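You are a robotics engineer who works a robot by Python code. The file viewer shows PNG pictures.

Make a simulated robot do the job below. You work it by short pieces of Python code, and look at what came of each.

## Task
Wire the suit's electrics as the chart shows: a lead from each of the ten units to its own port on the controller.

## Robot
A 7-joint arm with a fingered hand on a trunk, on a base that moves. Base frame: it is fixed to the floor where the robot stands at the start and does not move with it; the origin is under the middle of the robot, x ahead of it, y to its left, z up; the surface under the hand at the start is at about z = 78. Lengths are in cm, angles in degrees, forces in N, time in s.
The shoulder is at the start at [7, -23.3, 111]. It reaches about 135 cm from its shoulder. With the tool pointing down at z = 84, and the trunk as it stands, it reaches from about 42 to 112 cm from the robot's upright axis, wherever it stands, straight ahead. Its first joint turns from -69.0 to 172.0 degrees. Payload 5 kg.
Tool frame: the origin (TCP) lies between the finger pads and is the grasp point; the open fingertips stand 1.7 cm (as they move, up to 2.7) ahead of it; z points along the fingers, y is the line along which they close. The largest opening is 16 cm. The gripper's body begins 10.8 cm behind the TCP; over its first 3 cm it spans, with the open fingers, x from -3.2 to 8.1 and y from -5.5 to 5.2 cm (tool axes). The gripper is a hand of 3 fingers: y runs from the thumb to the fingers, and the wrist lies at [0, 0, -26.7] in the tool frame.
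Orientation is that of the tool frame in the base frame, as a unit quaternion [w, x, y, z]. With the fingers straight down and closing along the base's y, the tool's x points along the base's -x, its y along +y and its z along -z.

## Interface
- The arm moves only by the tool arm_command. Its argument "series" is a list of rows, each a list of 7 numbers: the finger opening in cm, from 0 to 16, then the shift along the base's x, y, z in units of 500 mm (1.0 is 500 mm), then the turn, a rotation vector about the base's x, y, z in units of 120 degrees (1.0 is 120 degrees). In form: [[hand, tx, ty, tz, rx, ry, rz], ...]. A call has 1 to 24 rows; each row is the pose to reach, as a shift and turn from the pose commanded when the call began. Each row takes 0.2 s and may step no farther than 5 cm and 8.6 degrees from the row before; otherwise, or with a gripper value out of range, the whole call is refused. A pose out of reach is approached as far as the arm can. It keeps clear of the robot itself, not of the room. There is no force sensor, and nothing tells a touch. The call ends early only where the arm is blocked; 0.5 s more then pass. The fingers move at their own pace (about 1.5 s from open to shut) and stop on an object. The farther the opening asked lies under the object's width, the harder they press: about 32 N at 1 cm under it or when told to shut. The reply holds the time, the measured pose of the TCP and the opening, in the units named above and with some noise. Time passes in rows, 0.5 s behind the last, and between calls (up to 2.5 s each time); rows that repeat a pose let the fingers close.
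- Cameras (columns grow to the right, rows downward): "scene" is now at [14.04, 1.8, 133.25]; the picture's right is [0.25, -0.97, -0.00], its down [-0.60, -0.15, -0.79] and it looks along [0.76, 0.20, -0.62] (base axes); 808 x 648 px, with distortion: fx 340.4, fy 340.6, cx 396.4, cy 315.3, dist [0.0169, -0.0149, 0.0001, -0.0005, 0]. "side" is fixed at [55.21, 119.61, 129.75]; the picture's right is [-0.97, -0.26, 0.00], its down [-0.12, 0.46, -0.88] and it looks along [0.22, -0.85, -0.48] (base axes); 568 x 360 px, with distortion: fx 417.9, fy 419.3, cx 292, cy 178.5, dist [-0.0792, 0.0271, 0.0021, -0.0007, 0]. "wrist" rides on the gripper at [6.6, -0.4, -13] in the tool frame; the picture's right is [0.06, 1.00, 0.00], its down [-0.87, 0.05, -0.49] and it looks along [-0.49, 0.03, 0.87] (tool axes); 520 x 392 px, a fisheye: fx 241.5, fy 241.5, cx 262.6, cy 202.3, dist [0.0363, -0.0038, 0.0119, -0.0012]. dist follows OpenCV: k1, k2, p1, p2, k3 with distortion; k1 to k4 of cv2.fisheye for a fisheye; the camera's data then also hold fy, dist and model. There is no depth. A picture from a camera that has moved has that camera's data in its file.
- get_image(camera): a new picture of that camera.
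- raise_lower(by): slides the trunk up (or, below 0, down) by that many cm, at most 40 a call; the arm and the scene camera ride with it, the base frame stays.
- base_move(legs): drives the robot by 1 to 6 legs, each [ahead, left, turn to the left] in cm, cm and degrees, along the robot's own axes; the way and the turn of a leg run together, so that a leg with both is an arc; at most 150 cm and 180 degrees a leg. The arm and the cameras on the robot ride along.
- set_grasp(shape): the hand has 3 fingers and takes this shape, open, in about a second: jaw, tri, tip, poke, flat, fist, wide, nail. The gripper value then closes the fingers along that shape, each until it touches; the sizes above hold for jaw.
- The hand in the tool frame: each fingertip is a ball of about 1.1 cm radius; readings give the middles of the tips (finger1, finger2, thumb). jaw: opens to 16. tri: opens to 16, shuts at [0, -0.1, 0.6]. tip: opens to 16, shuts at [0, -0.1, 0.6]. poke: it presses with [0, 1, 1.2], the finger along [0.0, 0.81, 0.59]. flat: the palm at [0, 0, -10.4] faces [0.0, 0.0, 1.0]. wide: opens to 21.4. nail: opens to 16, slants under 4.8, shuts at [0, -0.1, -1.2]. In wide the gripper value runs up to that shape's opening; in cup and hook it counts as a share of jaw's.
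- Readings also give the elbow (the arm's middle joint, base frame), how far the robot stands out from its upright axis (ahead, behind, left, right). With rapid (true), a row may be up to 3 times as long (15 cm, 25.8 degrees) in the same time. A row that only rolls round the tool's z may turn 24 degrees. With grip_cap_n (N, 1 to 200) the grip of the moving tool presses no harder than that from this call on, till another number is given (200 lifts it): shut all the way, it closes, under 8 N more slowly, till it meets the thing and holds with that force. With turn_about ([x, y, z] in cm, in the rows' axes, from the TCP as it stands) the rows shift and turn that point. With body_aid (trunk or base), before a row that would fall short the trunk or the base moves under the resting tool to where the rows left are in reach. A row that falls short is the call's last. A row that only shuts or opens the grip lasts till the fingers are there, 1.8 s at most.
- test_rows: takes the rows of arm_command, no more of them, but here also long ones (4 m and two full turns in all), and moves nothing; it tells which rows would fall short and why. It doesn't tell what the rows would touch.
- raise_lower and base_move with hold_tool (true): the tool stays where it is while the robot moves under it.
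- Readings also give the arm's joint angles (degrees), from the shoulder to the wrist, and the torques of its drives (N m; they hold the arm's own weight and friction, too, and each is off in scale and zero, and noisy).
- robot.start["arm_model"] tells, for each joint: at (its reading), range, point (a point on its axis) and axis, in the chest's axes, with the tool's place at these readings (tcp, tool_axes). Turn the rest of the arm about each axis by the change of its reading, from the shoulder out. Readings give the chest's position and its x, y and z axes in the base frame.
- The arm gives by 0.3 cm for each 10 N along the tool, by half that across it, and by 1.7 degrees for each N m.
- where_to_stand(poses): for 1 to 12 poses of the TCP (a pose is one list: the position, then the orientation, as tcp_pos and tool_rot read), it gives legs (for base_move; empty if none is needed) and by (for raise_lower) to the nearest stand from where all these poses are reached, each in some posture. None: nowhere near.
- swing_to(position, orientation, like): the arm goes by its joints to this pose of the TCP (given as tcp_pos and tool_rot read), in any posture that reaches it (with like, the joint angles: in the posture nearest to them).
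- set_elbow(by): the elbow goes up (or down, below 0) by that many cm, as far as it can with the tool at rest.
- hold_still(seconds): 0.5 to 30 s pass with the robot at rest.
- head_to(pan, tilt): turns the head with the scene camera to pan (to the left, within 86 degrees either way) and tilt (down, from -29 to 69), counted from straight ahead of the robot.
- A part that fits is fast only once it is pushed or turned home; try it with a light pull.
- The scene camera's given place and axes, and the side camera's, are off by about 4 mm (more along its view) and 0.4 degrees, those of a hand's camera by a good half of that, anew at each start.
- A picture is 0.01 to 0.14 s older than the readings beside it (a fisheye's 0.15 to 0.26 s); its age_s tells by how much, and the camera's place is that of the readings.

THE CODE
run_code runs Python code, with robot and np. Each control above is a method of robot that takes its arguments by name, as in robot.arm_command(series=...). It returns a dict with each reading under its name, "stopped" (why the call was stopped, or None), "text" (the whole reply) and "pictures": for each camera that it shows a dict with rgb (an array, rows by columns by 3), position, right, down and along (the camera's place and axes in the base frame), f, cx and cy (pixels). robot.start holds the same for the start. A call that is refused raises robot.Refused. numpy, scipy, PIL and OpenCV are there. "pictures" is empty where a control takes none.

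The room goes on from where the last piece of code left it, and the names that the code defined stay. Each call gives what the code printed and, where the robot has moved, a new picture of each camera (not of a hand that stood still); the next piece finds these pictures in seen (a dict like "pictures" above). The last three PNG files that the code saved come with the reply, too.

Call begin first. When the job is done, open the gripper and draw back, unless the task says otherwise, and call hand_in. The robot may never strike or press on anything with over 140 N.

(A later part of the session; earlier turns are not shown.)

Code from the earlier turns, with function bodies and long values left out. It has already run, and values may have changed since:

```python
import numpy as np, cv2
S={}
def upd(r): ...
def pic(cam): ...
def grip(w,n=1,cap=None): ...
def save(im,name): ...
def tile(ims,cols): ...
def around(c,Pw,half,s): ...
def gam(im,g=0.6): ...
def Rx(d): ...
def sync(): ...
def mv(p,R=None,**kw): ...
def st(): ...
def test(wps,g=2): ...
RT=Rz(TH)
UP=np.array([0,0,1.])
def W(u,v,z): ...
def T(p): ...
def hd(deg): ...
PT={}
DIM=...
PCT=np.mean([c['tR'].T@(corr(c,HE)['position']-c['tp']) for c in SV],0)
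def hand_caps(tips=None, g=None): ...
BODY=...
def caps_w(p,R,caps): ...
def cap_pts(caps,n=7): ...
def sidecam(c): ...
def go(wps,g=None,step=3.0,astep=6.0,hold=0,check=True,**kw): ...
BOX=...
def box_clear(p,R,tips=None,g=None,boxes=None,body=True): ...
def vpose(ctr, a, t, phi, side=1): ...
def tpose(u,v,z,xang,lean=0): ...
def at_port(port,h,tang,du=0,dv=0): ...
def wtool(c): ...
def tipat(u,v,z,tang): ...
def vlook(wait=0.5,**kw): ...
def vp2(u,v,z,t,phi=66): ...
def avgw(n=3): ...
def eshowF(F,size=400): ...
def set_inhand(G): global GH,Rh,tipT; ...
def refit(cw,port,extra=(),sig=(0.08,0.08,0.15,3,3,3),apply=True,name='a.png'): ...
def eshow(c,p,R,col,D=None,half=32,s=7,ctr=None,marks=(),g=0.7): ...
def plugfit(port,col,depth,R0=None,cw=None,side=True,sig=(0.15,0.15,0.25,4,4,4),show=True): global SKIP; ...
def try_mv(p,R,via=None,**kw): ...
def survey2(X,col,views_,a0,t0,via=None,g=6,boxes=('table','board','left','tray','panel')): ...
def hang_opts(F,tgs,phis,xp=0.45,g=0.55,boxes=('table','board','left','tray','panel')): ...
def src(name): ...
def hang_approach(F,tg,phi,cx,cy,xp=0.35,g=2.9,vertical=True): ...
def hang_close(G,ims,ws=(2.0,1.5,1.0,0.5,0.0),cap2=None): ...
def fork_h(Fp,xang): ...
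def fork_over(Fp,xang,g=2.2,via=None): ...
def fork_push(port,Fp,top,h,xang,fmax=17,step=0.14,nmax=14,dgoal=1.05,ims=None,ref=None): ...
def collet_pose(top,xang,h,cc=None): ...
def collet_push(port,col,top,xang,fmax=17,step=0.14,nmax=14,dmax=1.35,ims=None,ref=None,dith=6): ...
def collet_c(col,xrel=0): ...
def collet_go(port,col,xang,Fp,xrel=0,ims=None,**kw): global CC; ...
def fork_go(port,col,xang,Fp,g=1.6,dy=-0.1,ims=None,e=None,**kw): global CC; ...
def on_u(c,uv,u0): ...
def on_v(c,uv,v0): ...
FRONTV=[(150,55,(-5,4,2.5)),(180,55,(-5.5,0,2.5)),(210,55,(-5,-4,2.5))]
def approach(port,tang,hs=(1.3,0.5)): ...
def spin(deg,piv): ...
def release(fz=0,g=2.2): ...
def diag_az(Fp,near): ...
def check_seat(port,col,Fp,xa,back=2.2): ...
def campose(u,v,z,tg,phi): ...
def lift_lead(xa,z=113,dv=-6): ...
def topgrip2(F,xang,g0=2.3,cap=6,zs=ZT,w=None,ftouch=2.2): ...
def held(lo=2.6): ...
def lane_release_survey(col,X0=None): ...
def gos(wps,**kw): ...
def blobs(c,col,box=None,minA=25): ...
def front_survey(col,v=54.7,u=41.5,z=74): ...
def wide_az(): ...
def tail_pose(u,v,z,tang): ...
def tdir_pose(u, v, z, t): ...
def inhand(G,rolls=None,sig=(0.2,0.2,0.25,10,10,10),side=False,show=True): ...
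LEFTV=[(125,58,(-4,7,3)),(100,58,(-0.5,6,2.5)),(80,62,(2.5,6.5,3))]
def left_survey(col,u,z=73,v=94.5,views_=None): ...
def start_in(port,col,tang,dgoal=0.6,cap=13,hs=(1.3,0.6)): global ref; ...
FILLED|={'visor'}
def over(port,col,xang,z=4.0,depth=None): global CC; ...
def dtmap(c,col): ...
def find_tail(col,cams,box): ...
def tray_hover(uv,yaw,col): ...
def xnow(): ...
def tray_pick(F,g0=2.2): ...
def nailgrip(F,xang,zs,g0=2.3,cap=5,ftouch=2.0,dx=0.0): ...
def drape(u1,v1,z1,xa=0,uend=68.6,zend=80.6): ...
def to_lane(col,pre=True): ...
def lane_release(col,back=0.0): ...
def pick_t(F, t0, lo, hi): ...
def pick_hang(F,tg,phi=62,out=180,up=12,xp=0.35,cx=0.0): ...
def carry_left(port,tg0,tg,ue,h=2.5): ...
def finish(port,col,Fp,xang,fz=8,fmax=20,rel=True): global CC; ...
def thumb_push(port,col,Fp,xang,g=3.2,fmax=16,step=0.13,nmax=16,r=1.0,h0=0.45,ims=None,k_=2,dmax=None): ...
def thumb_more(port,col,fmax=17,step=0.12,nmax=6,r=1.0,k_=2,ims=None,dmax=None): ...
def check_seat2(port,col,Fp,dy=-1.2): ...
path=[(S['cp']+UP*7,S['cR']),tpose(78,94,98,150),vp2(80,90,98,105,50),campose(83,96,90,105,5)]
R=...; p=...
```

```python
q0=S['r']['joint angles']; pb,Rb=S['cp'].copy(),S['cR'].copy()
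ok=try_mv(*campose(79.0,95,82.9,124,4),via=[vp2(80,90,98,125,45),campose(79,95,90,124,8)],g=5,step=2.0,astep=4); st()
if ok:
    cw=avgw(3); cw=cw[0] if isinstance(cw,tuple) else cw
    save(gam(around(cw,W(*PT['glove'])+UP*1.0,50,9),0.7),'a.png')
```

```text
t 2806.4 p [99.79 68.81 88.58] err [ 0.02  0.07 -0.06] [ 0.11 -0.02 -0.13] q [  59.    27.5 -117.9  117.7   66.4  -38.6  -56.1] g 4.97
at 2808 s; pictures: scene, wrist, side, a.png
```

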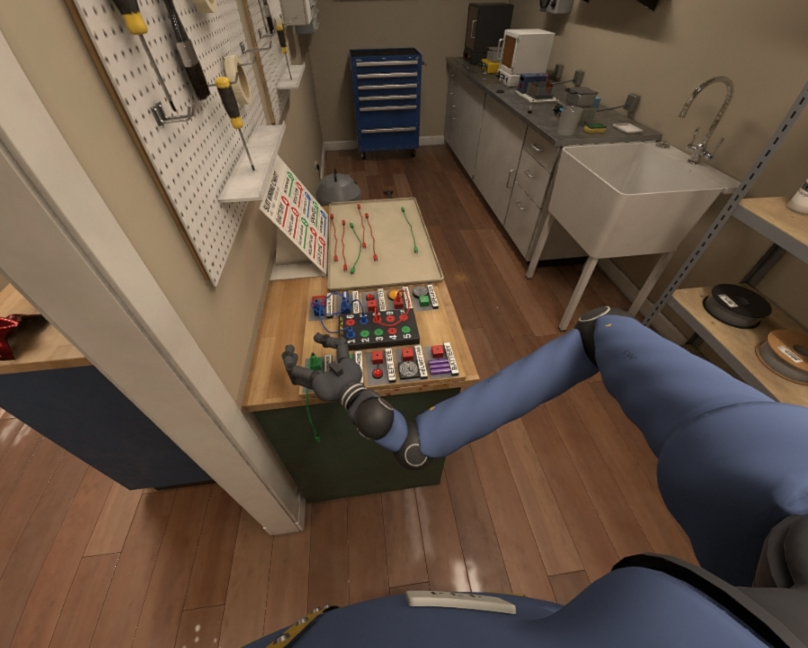

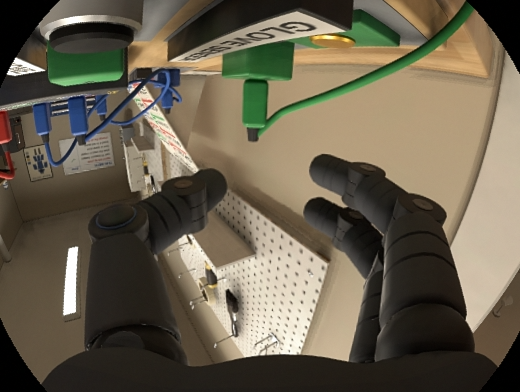

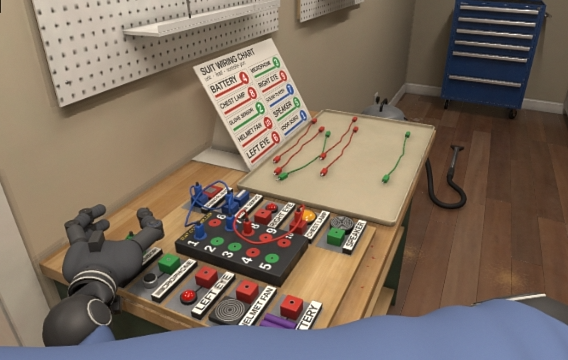

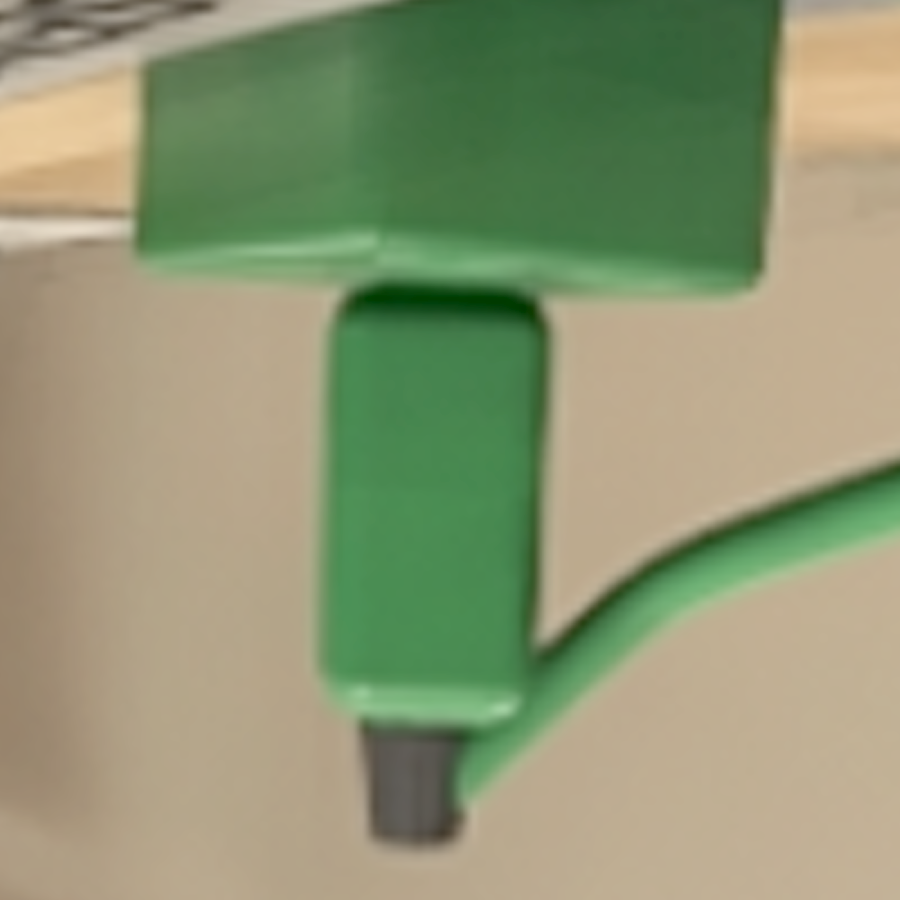

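```python
ok=try_mv(pb,Rb,via=[campose(79,95,90,124,8),vp2(80,90,98,125,45)],g=5,step=2.0,astep=4); st(); print(q0, S['r']['elbow'])
cs_=pic('scene'); cd=sidecam(pic('side'))
XL,s,sd=find_tail('g',[cs_,cd],[(80,92),(92,97),(58,72)]); print(XL,s,sd)
```

```text
t 2812.4 p [93.41 75.86 98.47] err [-0.16 -0.04  0.05] [-0.06 -0.39  0.08] q [ 110.1   10.9 -114.9  134.5  -73.3  -38.5  108.6] g 4.97
[111.5, 10.4, -116.1, 134.6, -71.4, -38.0, 108.7] [57.21, 85.15, 148.27]
[87.34 94.82 63.01] 0.5726175462834604 0.4779692352482009
at 2812 s; pictures: scene, wrist, side
```

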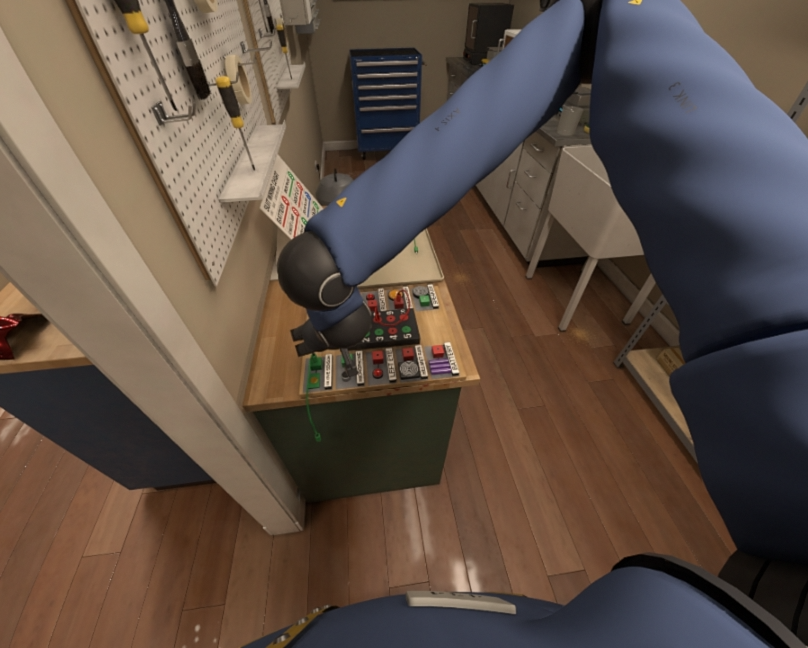

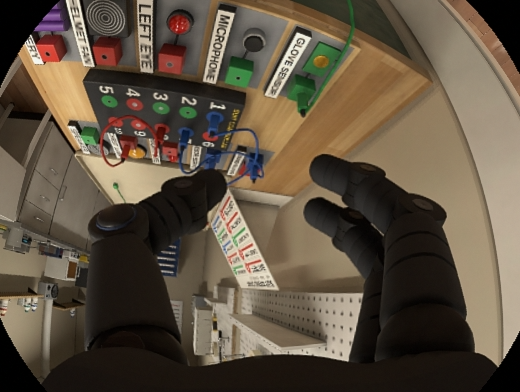

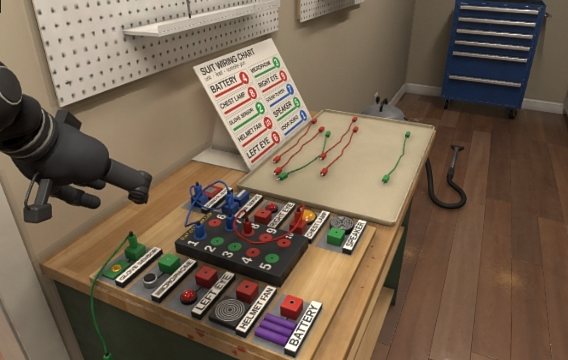

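```python
X=W(*XL)
gos([tpose(78,102,92,115)],g=6,step=2.5)
VW=[(105,52,(-1,6.5,3)),(125,52,(-3.5,6,2.5)),(145,50,(-5,4.5,2.5))]
for tg,phi,off in VW:
    p,R=vpose(X+RT@np.array(off,float),-UP,hd(tg),phi); print(tg,box_clear(p,R,g=6,boxes=('table','board','left','panel','jamb')),test([vp2(82,103,80,105,55),(p,R)])[:60])
F=survey2(X,'g',VW,-UP,hd(90),via=[vp2(82,103,80,105,55)],g=6,boxes=('table','board','left','panel','jamb'))
print(pick_t(F,115,95,140)); hang_opts(F,(100,110,120,130),(50,56,62),boxes=('table','board','left','jamb'))
```

```text
105 {'table': 10.04, 'board': 11.92, 'left': 13.23, 'panel': 9.59, 'jamb': 10.06} every row is in reach
fingertips at the last pose, as now be
125 {'table': 7.46, 'board': 9.76, 'left': 11.11, 'panel': 7.73, 'jamb': 13.58} every row is in reach
fingertips at the last pose, as now be
145 {'table': 4.62, 'board': 7.12, 'left': 8.46, 'panel': 4.83, 'jamb': 16.5} every row is in reach
fingertips at the last pose, as now be
 plug [88.52 94.11 61.41] a [ 0.02 -0.01 -1.  ] w [-0.15  0.99 -0.01] [127, 135, 132] rms 0.21 sd [0.05 0.09 0.06 1.3  0.42 0.67] [266, 265, 265, 265, 264]
(140.0, np.float64(143.48257788506572))
100 roll -88 [(50, 7.23, -0.02, 0.07), (56, 5.88, 0.0, 0.1), (62, 4.53, 0.0, 0.14)]
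110 roll -78 [(50, 6.49, -0.06, 0.11), (56, 5.16, -0.02, 0.14), (62, 3.83, 0.0, 0.18)]
120 roll -68 [(50, 5.45, -0.06, 0.2), (56, 4.17, 0.0, 0.24), (62, 2.88, 0.04, 0.29)]
130 roll -58 [(50, 4.17, -0.02, 0.3), (56, 2.97, 0.02, 0.36), (62, 1.8, 0.06, 0.39)]
at 2823 s; pictures: scene, wrist, side, a.png
```

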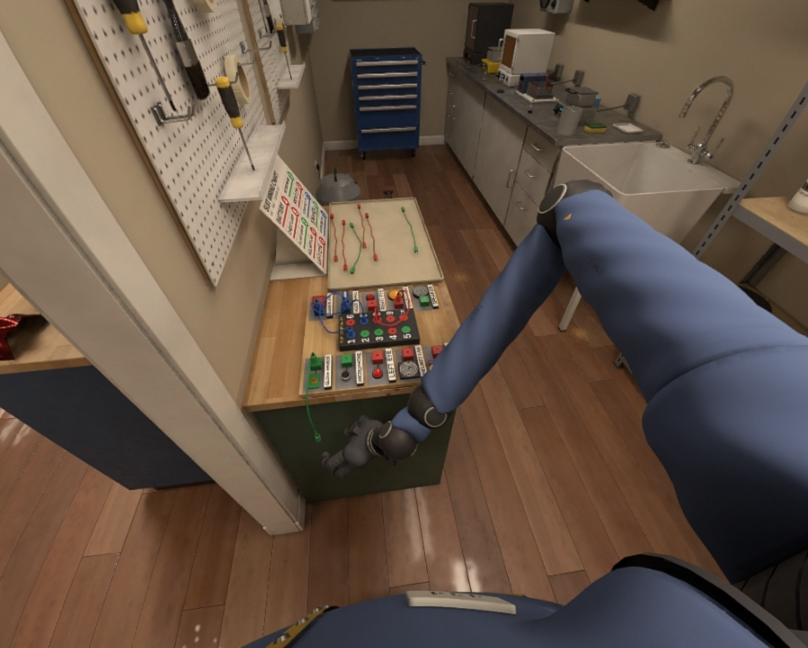

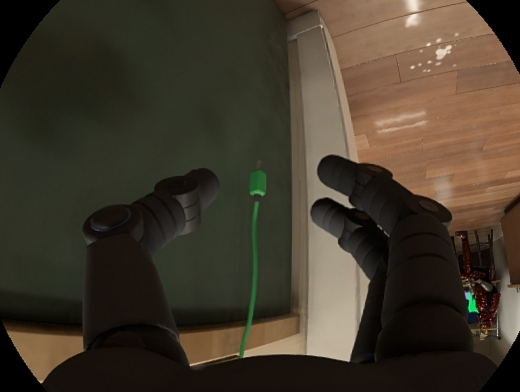

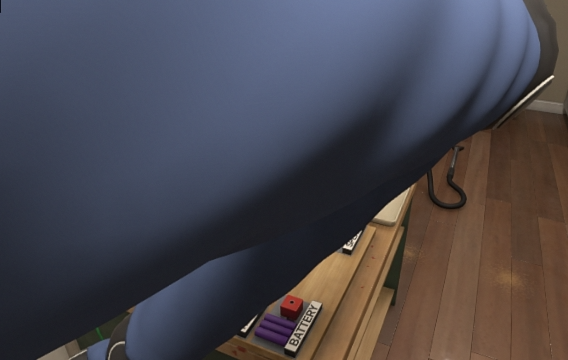

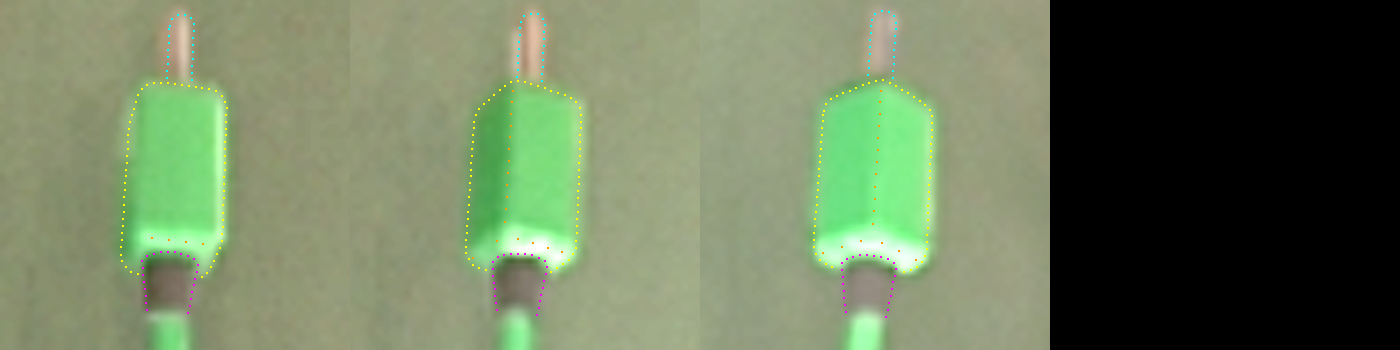

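```python
hang_opts(F,(135,140),(50,54,58),boxes=('table','board','left','jamb','panel'))
G,ims=hang_approach(F,137,54,0.0,0.40,xp=0.35,g=2.8)
G=hang_close(G,ims,ws=(1.7,1.2,0.7,0.0),cap2=7); print(held(2.0))
```

```text
135 roll -53 [(50, 1.68, 0.0, 0.33), (54, 1.43, 0.02, 0.37), (58, 1.17, 0.04, 0.39)]
140 roll -48 [(50, 1.07, 0.0, 0.36), (54, 0.86, 0.0, 0.39), (58, 0.63, 0.02, 0.41)]
 refit [88.46 94.14 61.46] [ 0.02 -0.01 -1.  ] [-0.15  0.99 -0.01] [185, 125, 134, 133] 0.20
 in hand [0.08 0.23 1.  ] a [0.6  0.01 0.8 ] w [ 0.65  0.58 -0.49] [212] rms 0.18 [(np.float64(147.8), 0.0, 0.0), (np.float64(147.7), 0.0, 0.0), (np.float64(147.7), 0.0, 0.1)]
 want [0.21 0.4  0.83]
1.7 [ 1.95  1.93 -2.06]
1.2 [ 1.61  1.56 -1.77]
0.7 [ 1.32  1.45 -1.52]
0.0 [ 1.32  1.38 -1.54]
[ 1.32  1.38 -1.41]
 in hand [0.13 0.15 1.03] a [ 0.69 -0.03  0.72] w [ 0.63  0.5  -0.59] [148] rms 0.15 [(np.float64(109.3), 0.0, 0.0), (np.float64(109.3), 0.0, 0.1), (np.float64(109.3), 0.0, 0.1), (np.float64(109.2), 0.0, 0.1), (np.float64(109.2), 0.01, 0.4)]
True
at 2838 s; pictures: scene, wrist, side, a.png
```

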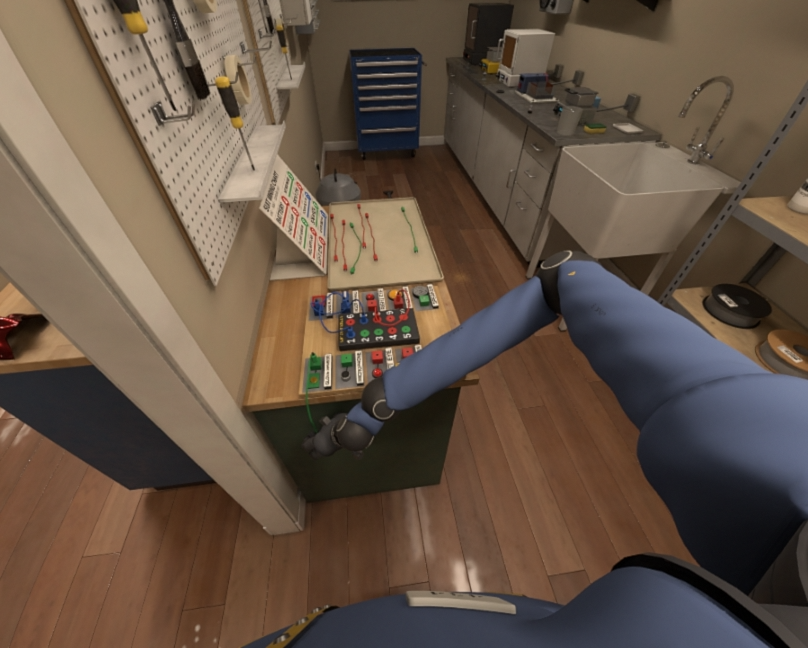

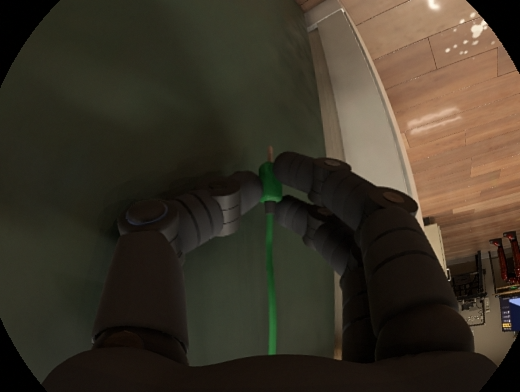

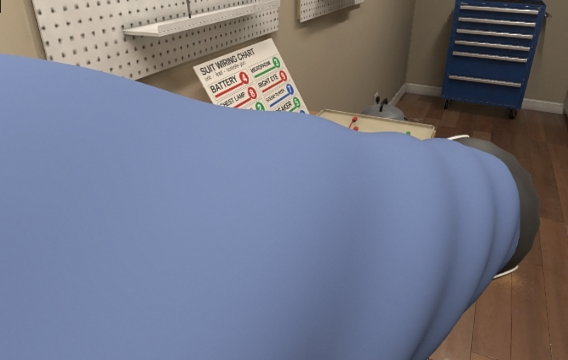

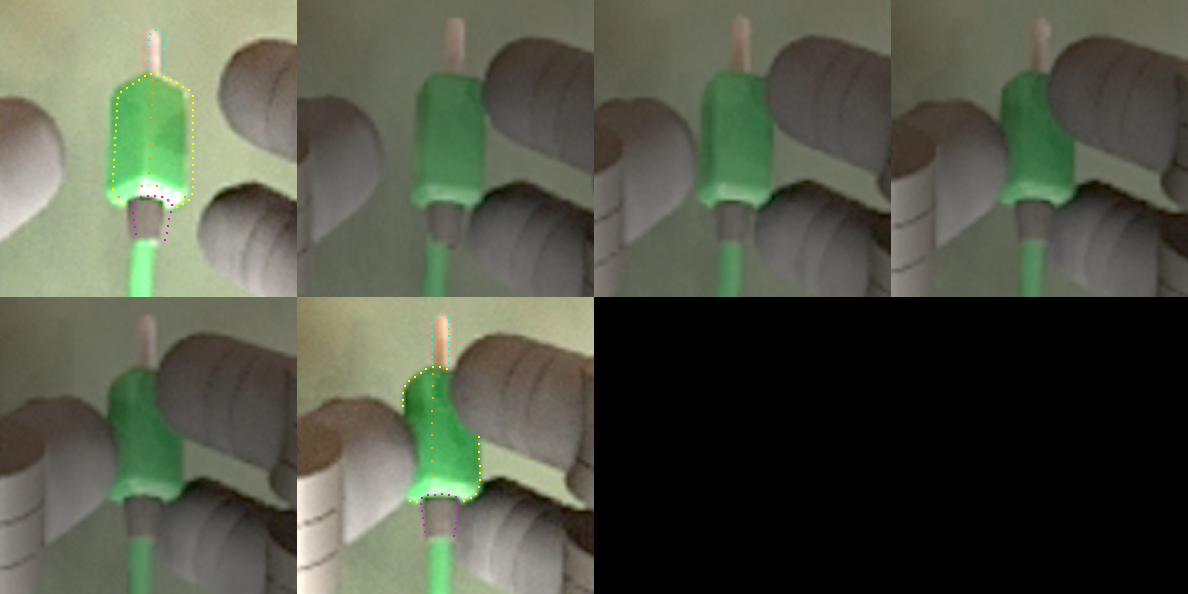

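```python
p0=S['cp'].copy(); go([(p0+hd(90)*1.2+UP*3,None),(p0+hd(90)*3+UP*9,None),(p0+hd(90)*3.5+UP*17,None)],step=1.5)
G=inhand(G); grip(0,2,cap=8)
gos([tipat(88,97,88,137),tipat(87,89,98,150)],step=1.4,astep=3); print(held(1.6))
G=inhand(GH,side=True); st()
```

```text
in hand [0.39 0.1  1.43] a [ 0.63 -0.16  0.76] w [-0.1   0.95  0.28] [134] [97, 96, 90, 89] [ 1.09  1.3  -1.32]
 tipT [ 2.09 -0.32  3.45] axis [ 0.63 -0.16  0.76] t [ 0.77  0.13 -0.62]
True
 in hand [0.37 0.07 1.49] a [ 0.61 -0.18  0.77] w [-0.07  0.96  0.28] [148, 0] [144, 140, 126, 120] [ 1.09  1.28 -1.32]
 tipT [ 2.01 -0.41  3.54] axis [ 0.61 -0.18  0.77] t [ 0.79  0.14 -0.6 ]
t 2848.0 p [ 99.78  73.49 101.93] err [-0.02  0.01 -0.06] [ 0.15 -0.06 -0.2 ] q [  99.5   33.9 -101.8  123.7  -40.4   -5.2   24.7] g 0.35
at 2848 s; pictures: scene, wrist, side
```

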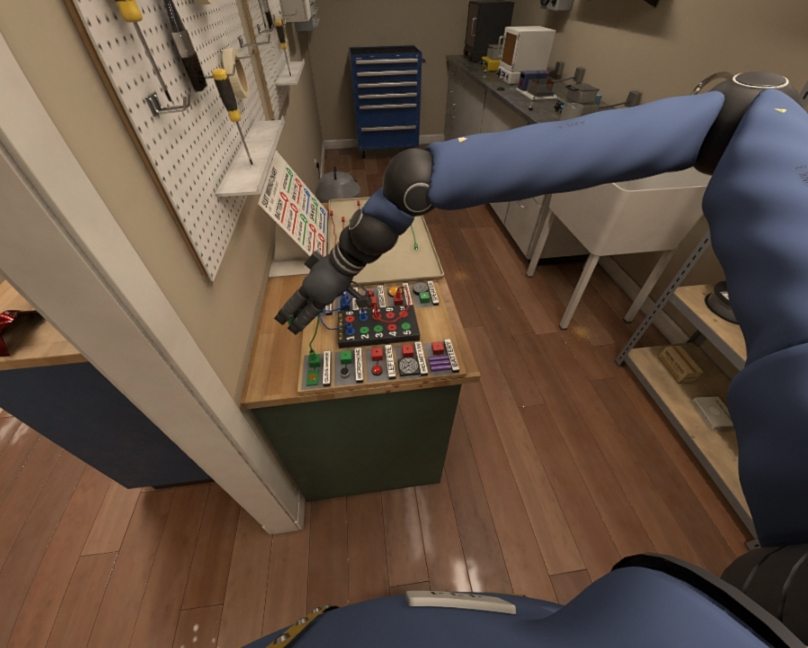

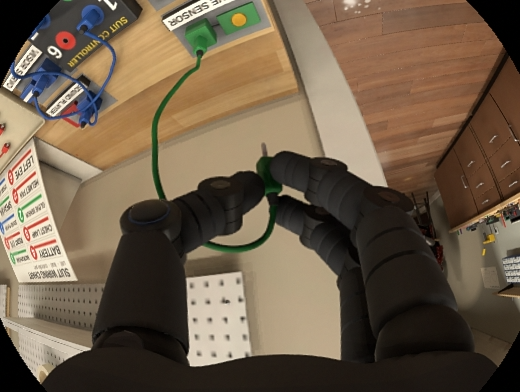

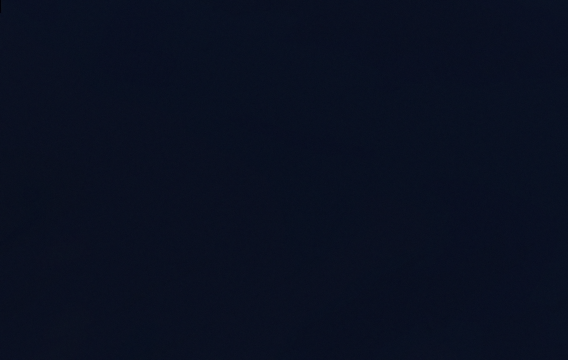

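```python
print(S['r']['chest position'],S['r']['elbow']); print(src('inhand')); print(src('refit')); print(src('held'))
gos([tipat(82,81,98,175)],step=1.2,astep=3); print(held(1.6))
G=inhand(GH); st(); print(S['r']['chest position'],S['r']['elbow'])
save(eshow(wtool(S['cw']),G['p'],G['R'],'g',half=45,s=8,ctr=(271,185)),'a.png')
```

```text
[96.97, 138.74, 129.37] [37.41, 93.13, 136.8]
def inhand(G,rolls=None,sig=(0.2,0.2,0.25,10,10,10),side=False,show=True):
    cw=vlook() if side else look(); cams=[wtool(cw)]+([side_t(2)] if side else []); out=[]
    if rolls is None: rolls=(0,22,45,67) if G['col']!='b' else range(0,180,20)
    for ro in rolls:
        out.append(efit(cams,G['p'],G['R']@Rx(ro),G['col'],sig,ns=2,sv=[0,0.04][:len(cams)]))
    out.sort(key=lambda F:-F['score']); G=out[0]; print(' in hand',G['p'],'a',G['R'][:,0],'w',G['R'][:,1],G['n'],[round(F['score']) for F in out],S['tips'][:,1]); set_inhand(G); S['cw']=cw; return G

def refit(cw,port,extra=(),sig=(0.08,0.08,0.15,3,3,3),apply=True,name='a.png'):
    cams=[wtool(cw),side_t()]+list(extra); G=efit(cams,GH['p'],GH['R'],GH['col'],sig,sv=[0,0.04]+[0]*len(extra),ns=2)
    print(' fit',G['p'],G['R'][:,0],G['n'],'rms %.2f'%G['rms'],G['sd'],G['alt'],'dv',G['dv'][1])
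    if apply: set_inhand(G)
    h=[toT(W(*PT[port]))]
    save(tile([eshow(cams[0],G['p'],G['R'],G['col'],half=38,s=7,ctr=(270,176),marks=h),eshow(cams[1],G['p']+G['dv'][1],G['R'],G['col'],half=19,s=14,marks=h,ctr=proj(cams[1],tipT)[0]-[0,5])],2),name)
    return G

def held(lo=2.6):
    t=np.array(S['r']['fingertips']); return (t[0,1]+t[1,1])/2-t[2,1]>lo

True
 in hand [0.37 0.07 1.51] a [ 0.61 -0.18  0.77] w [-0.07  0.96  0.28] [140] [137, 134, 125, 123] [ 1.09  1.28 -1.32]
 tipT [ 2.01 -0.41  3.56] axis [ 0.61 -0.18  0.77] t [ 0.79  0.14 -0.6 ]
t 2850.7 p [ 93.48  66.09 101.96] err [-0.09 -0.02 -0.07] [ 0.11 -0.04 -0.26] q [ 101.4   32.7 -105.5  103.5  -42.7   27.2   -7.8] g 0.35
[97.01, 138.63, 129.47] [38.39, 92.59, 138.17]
at 2851 s; pictures: scene, wrist, side, a.png
```

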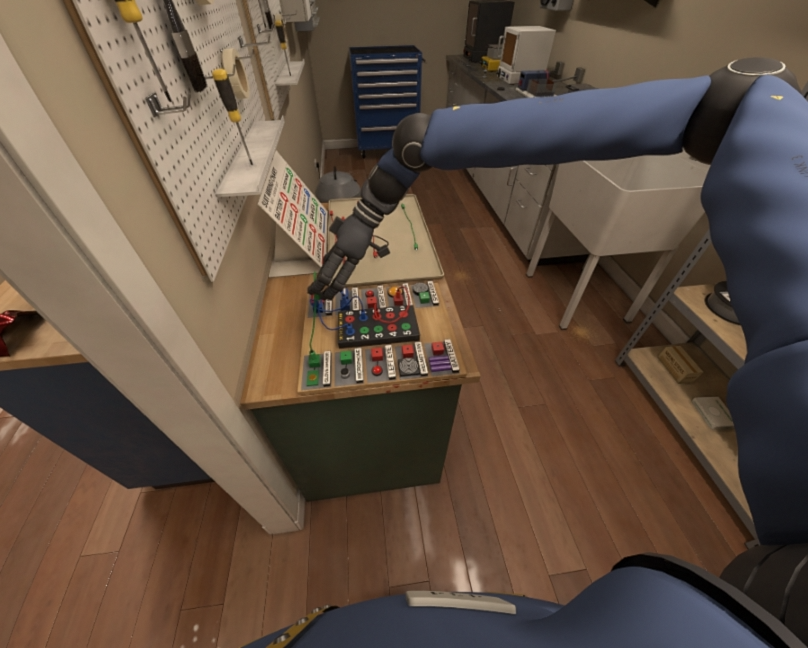

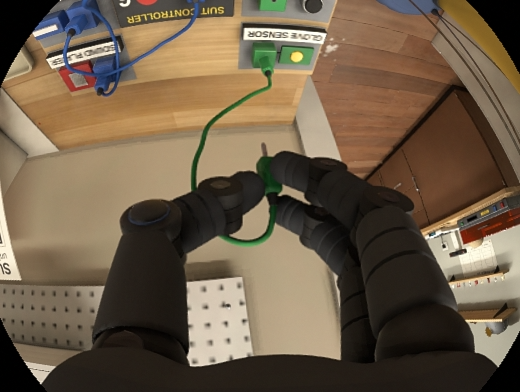

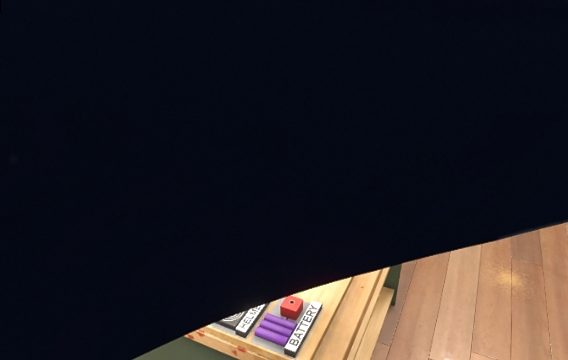

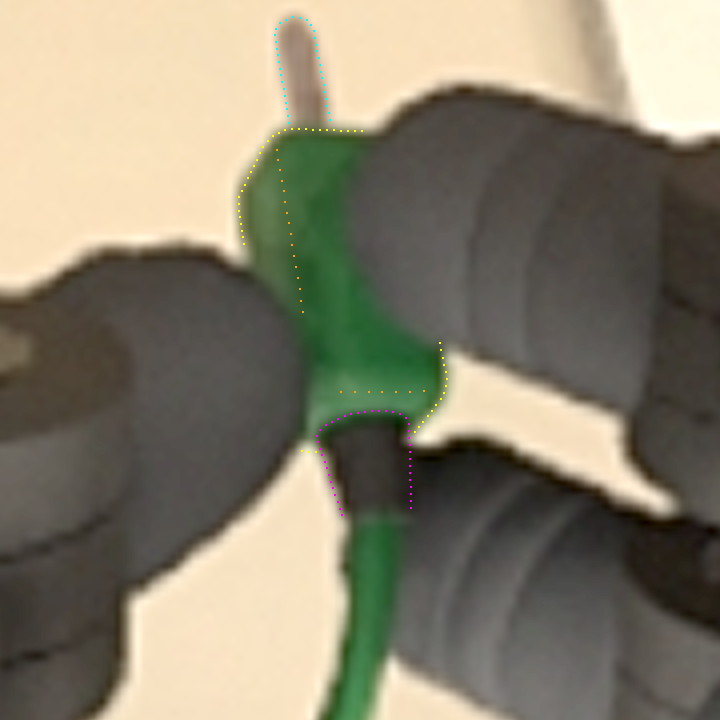

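```python
upd(robot.raise_lower(by=4.5,hold_tool=True)); sync(); print(S['r']['chest position'],S['r']['elbow'])
upd(robot.set_elbow(by=10)); sync(); print(S['r']['elbow']); S['off']=np.zeros(3); print(held(1.6))
gos([tipat(78,78,95,195),at_port('p2',6,200)],step=1.2,astep=3); st(); print(S['r']['elbow'])
```

```text
[96.84, 138.62, 134.12] [38.88, 91.91, 140.2]
[42.6, 91.53, 149.73]
True
t 2857.4 p [84.13 62.91 92.64] err [0.12 0.06 0.1 ] [-0.21  0.49  0.01] q [ 102.2   22.9 -127.9   84.3  -37.5   49.6  -41.2] g 0.35
[46.01, 87.49, 142.93]
at 2857 s; pictures: scene, wrist, side
```

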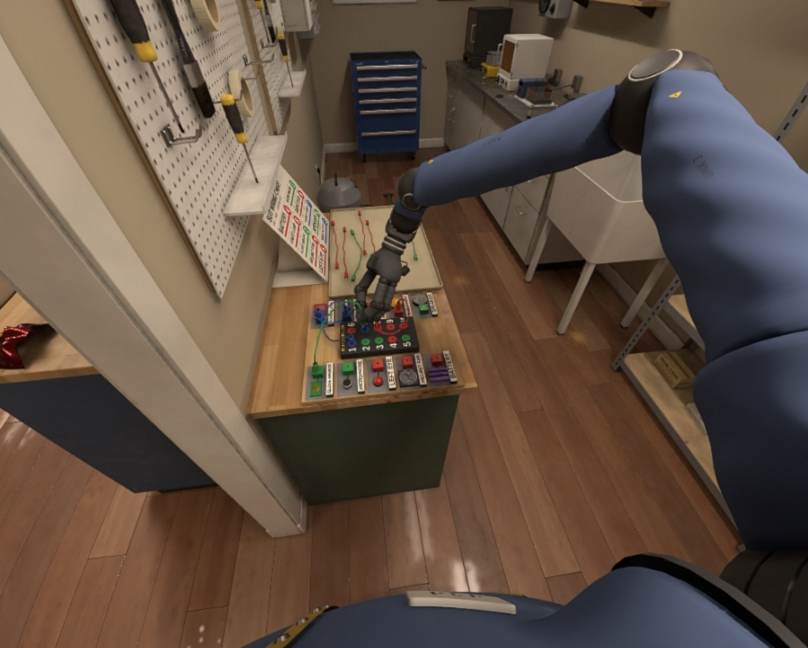

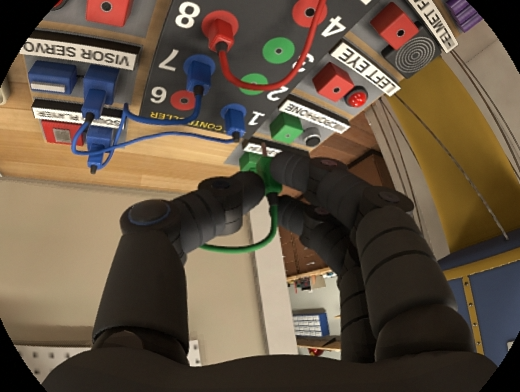

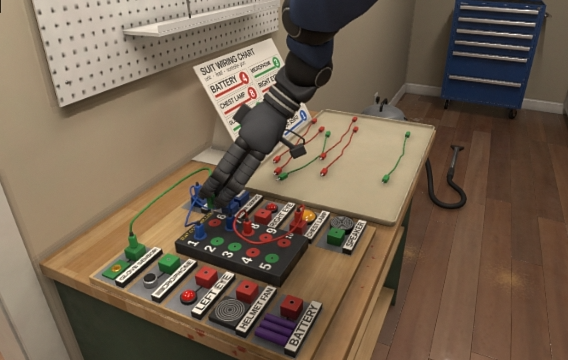

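```python
import glob,re
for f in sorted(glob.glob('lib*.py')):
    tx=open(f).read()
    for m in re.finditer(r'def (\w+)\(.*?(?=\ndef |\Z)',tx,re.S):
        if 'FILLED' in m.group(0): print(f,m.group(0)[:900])
G=inhand(GH,side=True,rolls=(0,)); G=refit(S['cw'],'p2',name='b.png')
```

```text
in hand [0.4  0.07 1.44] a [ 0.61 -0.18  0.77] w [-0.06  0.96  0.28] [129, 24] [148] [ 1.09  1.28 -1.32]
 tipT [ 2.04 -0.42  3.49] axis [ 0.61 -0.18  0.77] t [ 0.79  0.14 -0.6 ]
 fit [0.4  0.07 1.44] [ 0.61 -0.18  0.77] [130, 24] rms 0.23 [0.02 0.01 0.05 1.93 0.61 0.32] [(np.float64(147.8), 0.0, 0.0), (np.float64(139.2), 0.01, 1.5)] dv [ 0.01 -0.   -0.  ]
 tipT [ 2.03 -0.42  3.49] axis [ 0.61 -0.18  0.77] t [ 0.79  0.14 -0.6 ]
at 2858 s; pictures: scene, wrist, side, b.png
```

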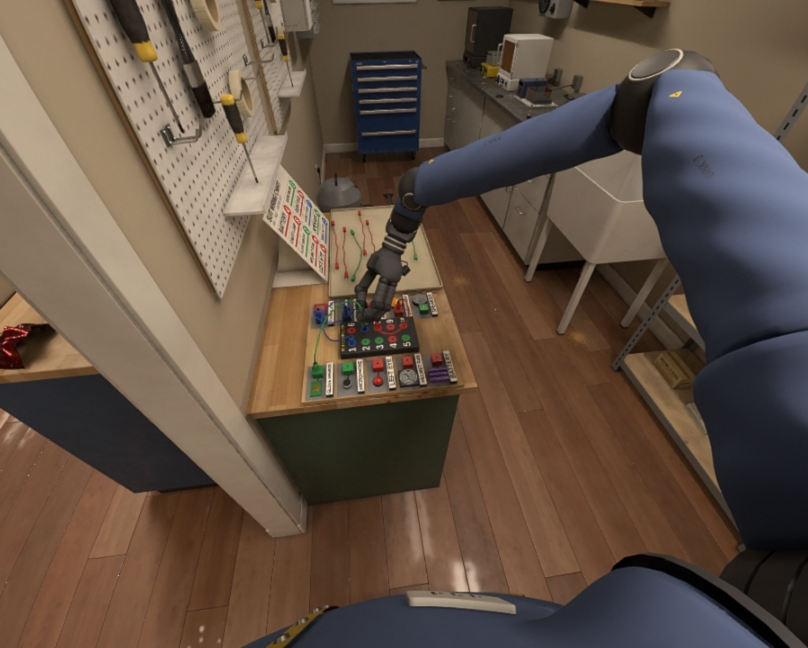

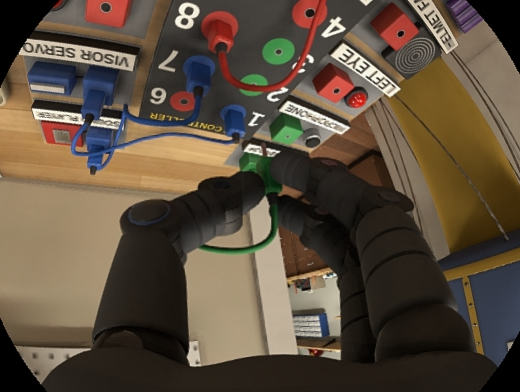

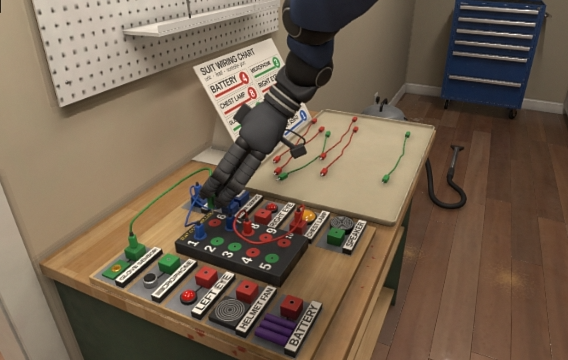

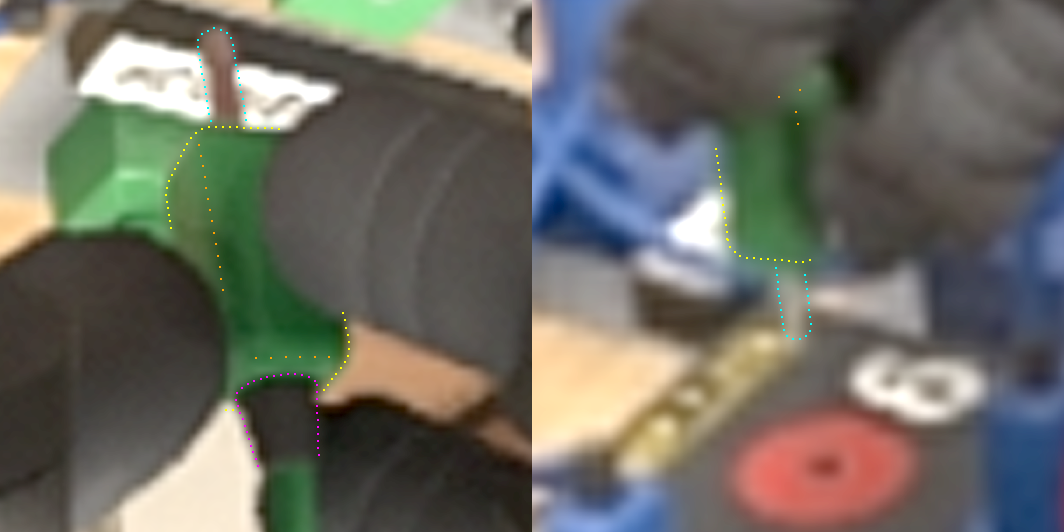

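```python
code='''
def plug_clear(p,R,tips=None,g=None,skip=()):
    P,Rr=cap_pts(caps_w(p,R,hand_caps(tips,g)+BODY)); P=P@RT; out={}
    for k in FILLED:
        if k in skip: continue
        c=PT[k]; rho=np.linalg.norm(P[:,:2]-c[:2],axis=1); rb=0.95 if k in('p1','p7','sound','visor') else 0.78
        d=np.minimum(np.hypot(np.maximum(rho-rb,0),np.maximum(P[:,2]-c[2]-2.54,0)),np.hypot(np.maximum(rho-0.35,0),np.maximum(P[:,2]-c[2]-3.3,0)))-Rr; out[k]=round(float(d.min()),2)
    return dict(sorted(out.items(),key=lambda x:x[1])[:3])
def t_opts(port,ts,h=-0.7):
    for t in ts:
        p,R=at_port(port,h,t); tp=S['tips'].copy(); print(t,plug_clear(p,R,tips=tp),box_clear(p,R,tips=tp,boxes=[b for b in BOX if b in('ctrl','left','right','board')]))
'''
open('lib20.py','a').write(code); exec(code)
print(BOX.keys()); t_opts('p2',(160,170,180,190,200,210))
```

```text
dict_keys(['table', 'tray', 'board', 'ctl', 'left', 'right', 'wall', 'shelf', 'panel', 'chart', 'shelves', 'jamb'])
160 {'p8': 0.82, 'p7': 1.22, 'p1': 1.24} {'board': 4.04, 'left': 3.79, 'right': 6.64}
170 {'p8': 0.83, 'p7': 0.94, 'p1': 1.38} {'board': 4.04, 'left': 3.95, 'right': 6.24}
180 {'p7': 0.69, 'p8': 1.15, 'p1': 1.55} {'board': 4.04, 'left': 4.14, 'right': 5.98}
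190 {'p7': 0.37, 'p8': 1.71, 'p1': 1.74} {'board': 4.04, 'left': 4.35, 'right': 5.83}
200 {'p7': 0.18, 'p1': 1.58, 'p8': 2.34} {'board': 4.04, 'left': 4.58, 'right': 5.77}
210 {'p7': 0.24, 'p1': 1.3, 'p8': 2.86} {'board': 4.04, 'left': 4.82, 'right': 5.77}
at 2858 s; pictures: none, as the robot has not moved
```

```python
gos([at_port('p2',4,182),at_port('p2',2.3,182)],step=1.0,astep=3)
Fp,log=start_in('p2','g',182,dgoal=0.75)
```

```text
fit [0.41 0.07 1.39] [ 0.6  -0.18  0.78] [96, 24] rms 0.21 [0.02 0.01 0.05 2.31 0.68 0.38] [(np.float64(91.7), 0.0, 0.0), (np.float64(91.4), 0.0, 0.1)] dv [ 0.03 -0.01 -0.01]
 tipT [ 2.   -0.41  3.48] axis [ 0.6  -0.18  0.78] t [ 0.8   0.13 -0.58]
 fit [0.4  0.07 1.42] [ 0.61 -0.18  0.78] [110, 25] rms 0.21 [0.02 0.01 0.05 2.6  0.68 0.33] [(np.float64(112.3), 0.0, 0.0), (np.float64(109.4), 0.0, 2.2)] dv [0.01 0.   0.  ]
 tipT [ 2.02 -0.41  3.49] axis [ 0.61 -0.18  0.78] t [ 0.8   0.14 -0.59]
  vservo [ 0.06  0.02 -0.02] [ 0.14 -0.29 -0.5 ] 42
  vservo [ 0.07  0.04 -0.01] [ 0.14 -0.28 -0.49] 42
  vservo [-0.07 -0.03  0.02] [ 0.14 -0.26 -0.51] 42
  d -0.05 F 0.1 [0.09 0.  ] [ 1.09  1.28 -1.32]
  d 0.09 F 0.0 [-0.  0.] [ 1.09  1.28 -1.32]
  d 0.26 F 3.5 [-0.02  0.05] [ 0.94  1.28 -1.32]
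  d 0.47 F 1.4 [0.04 0.01] [ 1.13  1.31 -1.27]
  depth 0.48 axis [-0.03 -0.03 -1.  ] n [ 1.   -0.03 -0.03] [97, 19] sdz 0.03
  depth 0.63 axis [-0.02 -0.03 -1.  ] n [ 1.   -0.01 -0.02] [81, 18] sdz 0.03
     F 2.4 tool z 3.39 [ 1.13  1.31 -1.11]
  depth 0.73 axis [ 0.02 -0.   -1.  ] n [ 1.   -0.02  0.02] [63, 19] sdz 0.03
     F 2.9 tool z 3.24 [ 1.13  1.31 -1.11]
  depth 0.76 axis [ 0.02 -0.   -1.  ] n [ 1.   -0.02  0.02] [60, 19] sdz 0.03
     F 5.8 tool z 3.18 [ 1.13  1.31 -1.11]
at 2881 s; pictures: scene, wrist, side, b.png, a.png
```

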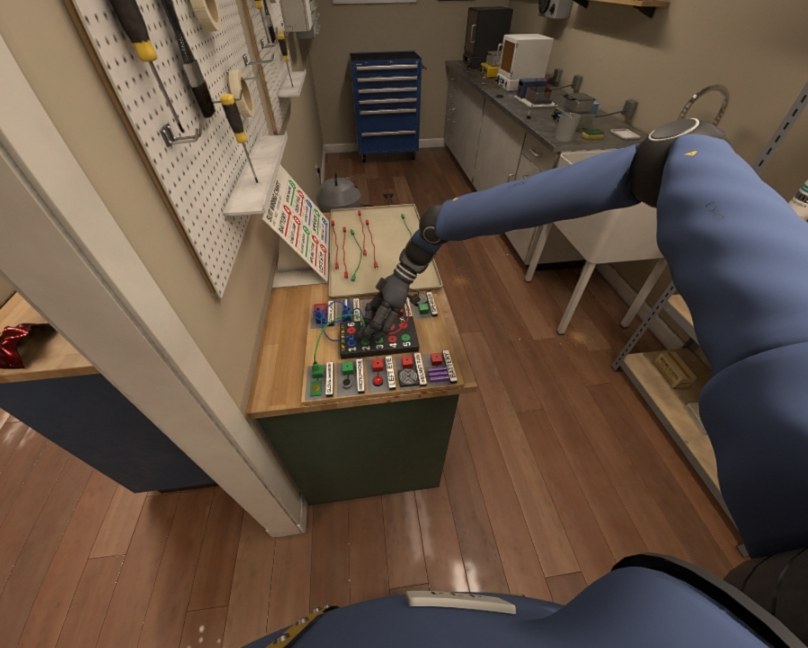

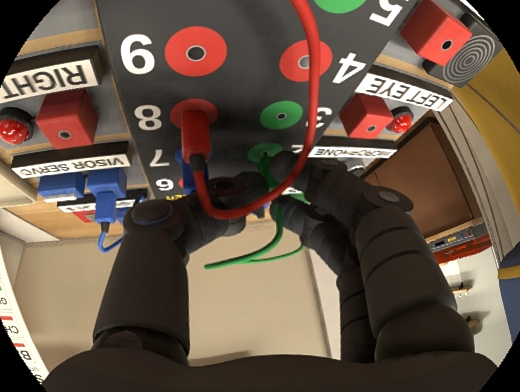

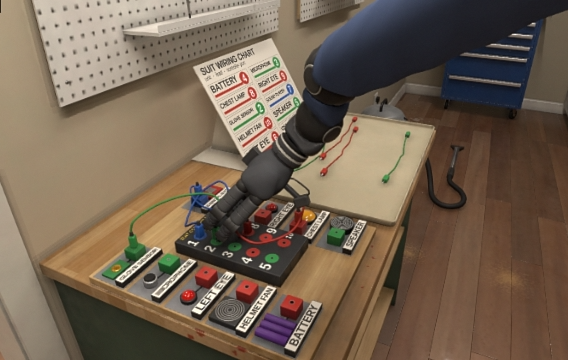

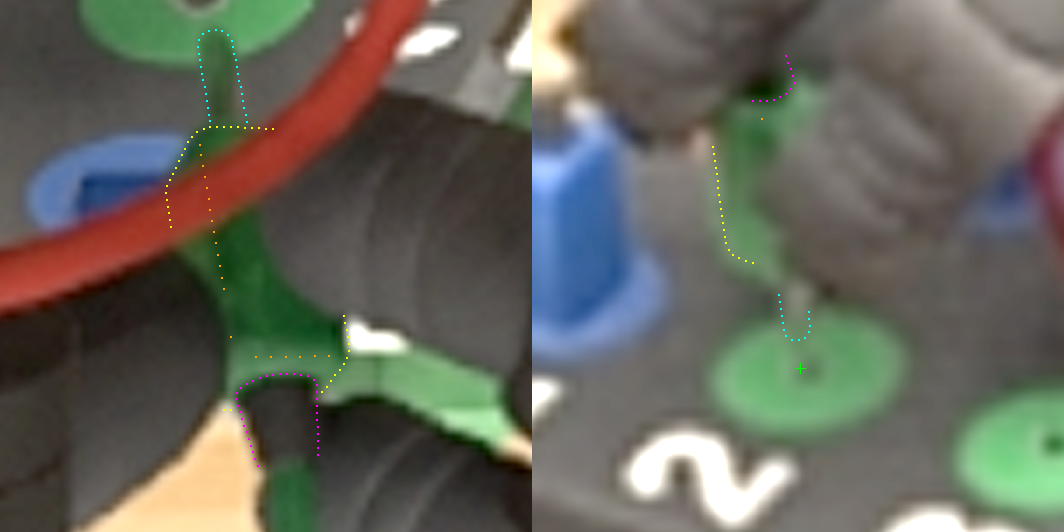

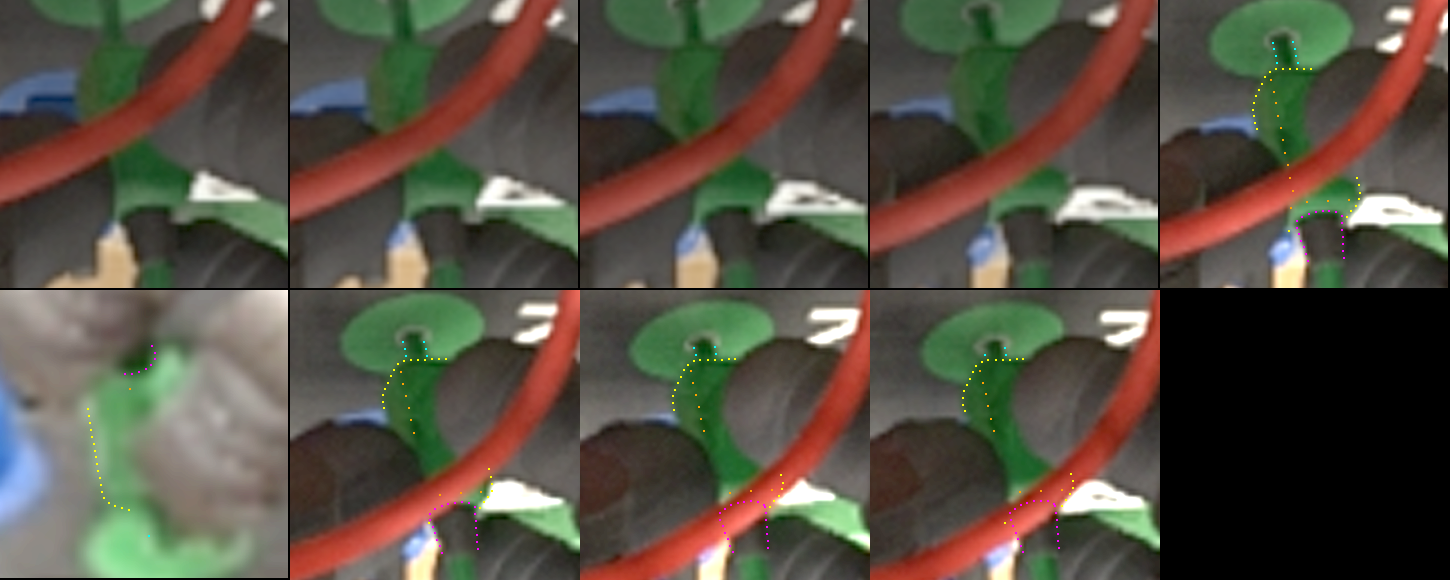

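```python
code='''
def finish2(port,col,Fp,xang,fz=5,fmax=17,rel=True,g0=1.6):
    D=DIM[col]
    if rel: release(fz,g=g0); mv(S['cp']+UP*3.2+S['cR'][:,1]*0.1,step=0.6)
    top=Fp['p']-Fp['R'][:,0]*(D['L']/2+D['bl']); R=tpose(0,0,0,xang)[1]
    mv(top+UP*2.6-R@np.array([0,-0.6,0.55])+S['off'],R,step=0.8,astep=4,g=3.2); cw=vlook(); S['off']=S['cp']-S['vp']
    out=[plugfit(port,col,Fp['depth'],R0=Fp['R']@Rx(ro),cw=cw,sig=(0.1,0.1,0.2,8,5,5)) for ro in ((0,) if col=='b' else (0,30,-30))]; Fp=max(out,key=lambda F:F['score'])
    ims=eshowF(Fp,216)
    log=thumb_push(port,col,Fp,xang,fmax=fmax,nmax=18,ims=ims,h0=0.35)
    save(tile(ims,6),'a.png'); F_=check_seat2(port,col,Fp); return F_,log
'''
open('lib20.py','a').write(code); exec(code)
Fp,log=finish2('p2','g',Fp,190)
```

```text
depth 0.72 axis [-0.   -0.03 -1.  ] n [ 0.99 -0.1  -0.  ] [113, 31] sdz 0.07
  depth 0.73 axis [-0.   -0.03 -1.  ] n [ 0.99 -0.16 -0.  ] [110, 29] sdz 0.07
  depth 0.78 axis [-0.01 -0.03 -1.  ] n [ 1.   -0.02 -0.01] [110, 31] sdz 0.07
  d 0.46 F 1.0 [0.05 0.09] [-0.02 -2.74  0.47]
  d 0.50 F 2.2 [0.03 0.14] [-0.02 -2.74  0.47]
  d 0.47 F 4.7 [-0.12  0.12] [ 0.07 -2.59  0.38]
  d 0.51 F 7.6 [ 0.09 -0.01] [ 0.01 -2.69  0.44]
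  d 0.52 F 9.2 [ 0.01 -0.13] [ 0.01 -2.78  0.37]
  d 0.59 F 10.7 [ 0.04 -0.07] [ 0.01 -2.78  0.5 ]
  d 0.99 F 10.4 [-0.02  0.02] [ 0.01 -2.78  0.5 ]
  d 1.05 F 9.6 [-0.01  0.02] [ 0.01 -2.78  0.5 ]
  d 1.06 F 13.0 [0.09 0.09] [-0.09 -2.69  0.53]
  d 0.97 F 13.3 [ 0.02 -0.02] [-0.02 -2.73  0.37]
  d 1.03 F 16.4 [-0.02  0.01] [ 0.01 -2.68  0.43]
  d 1.01 F 20.0 [-0.02  0.03] [ 0.01 -2.68  0.43]
  depth 1.33 axis [-0.01  0.01 -1.  ] n [ 0.99 -0.11 -0.01] [101, 35] sdz 0.07
  depth 1.34 axis [-0.01  0.01 -1.  ] n [ 0.99 -0.14 -0.01] [105, 35] sdz 0.07
  depth 1.32 axis [-0.01  0.02 -1.  ] n [-0.03 -1.   -0.02] [104, 32] sdz 0.07
[90, 81, 83]
at 2920 s; pictures: scene, wrist, side, a.png, b.png
```

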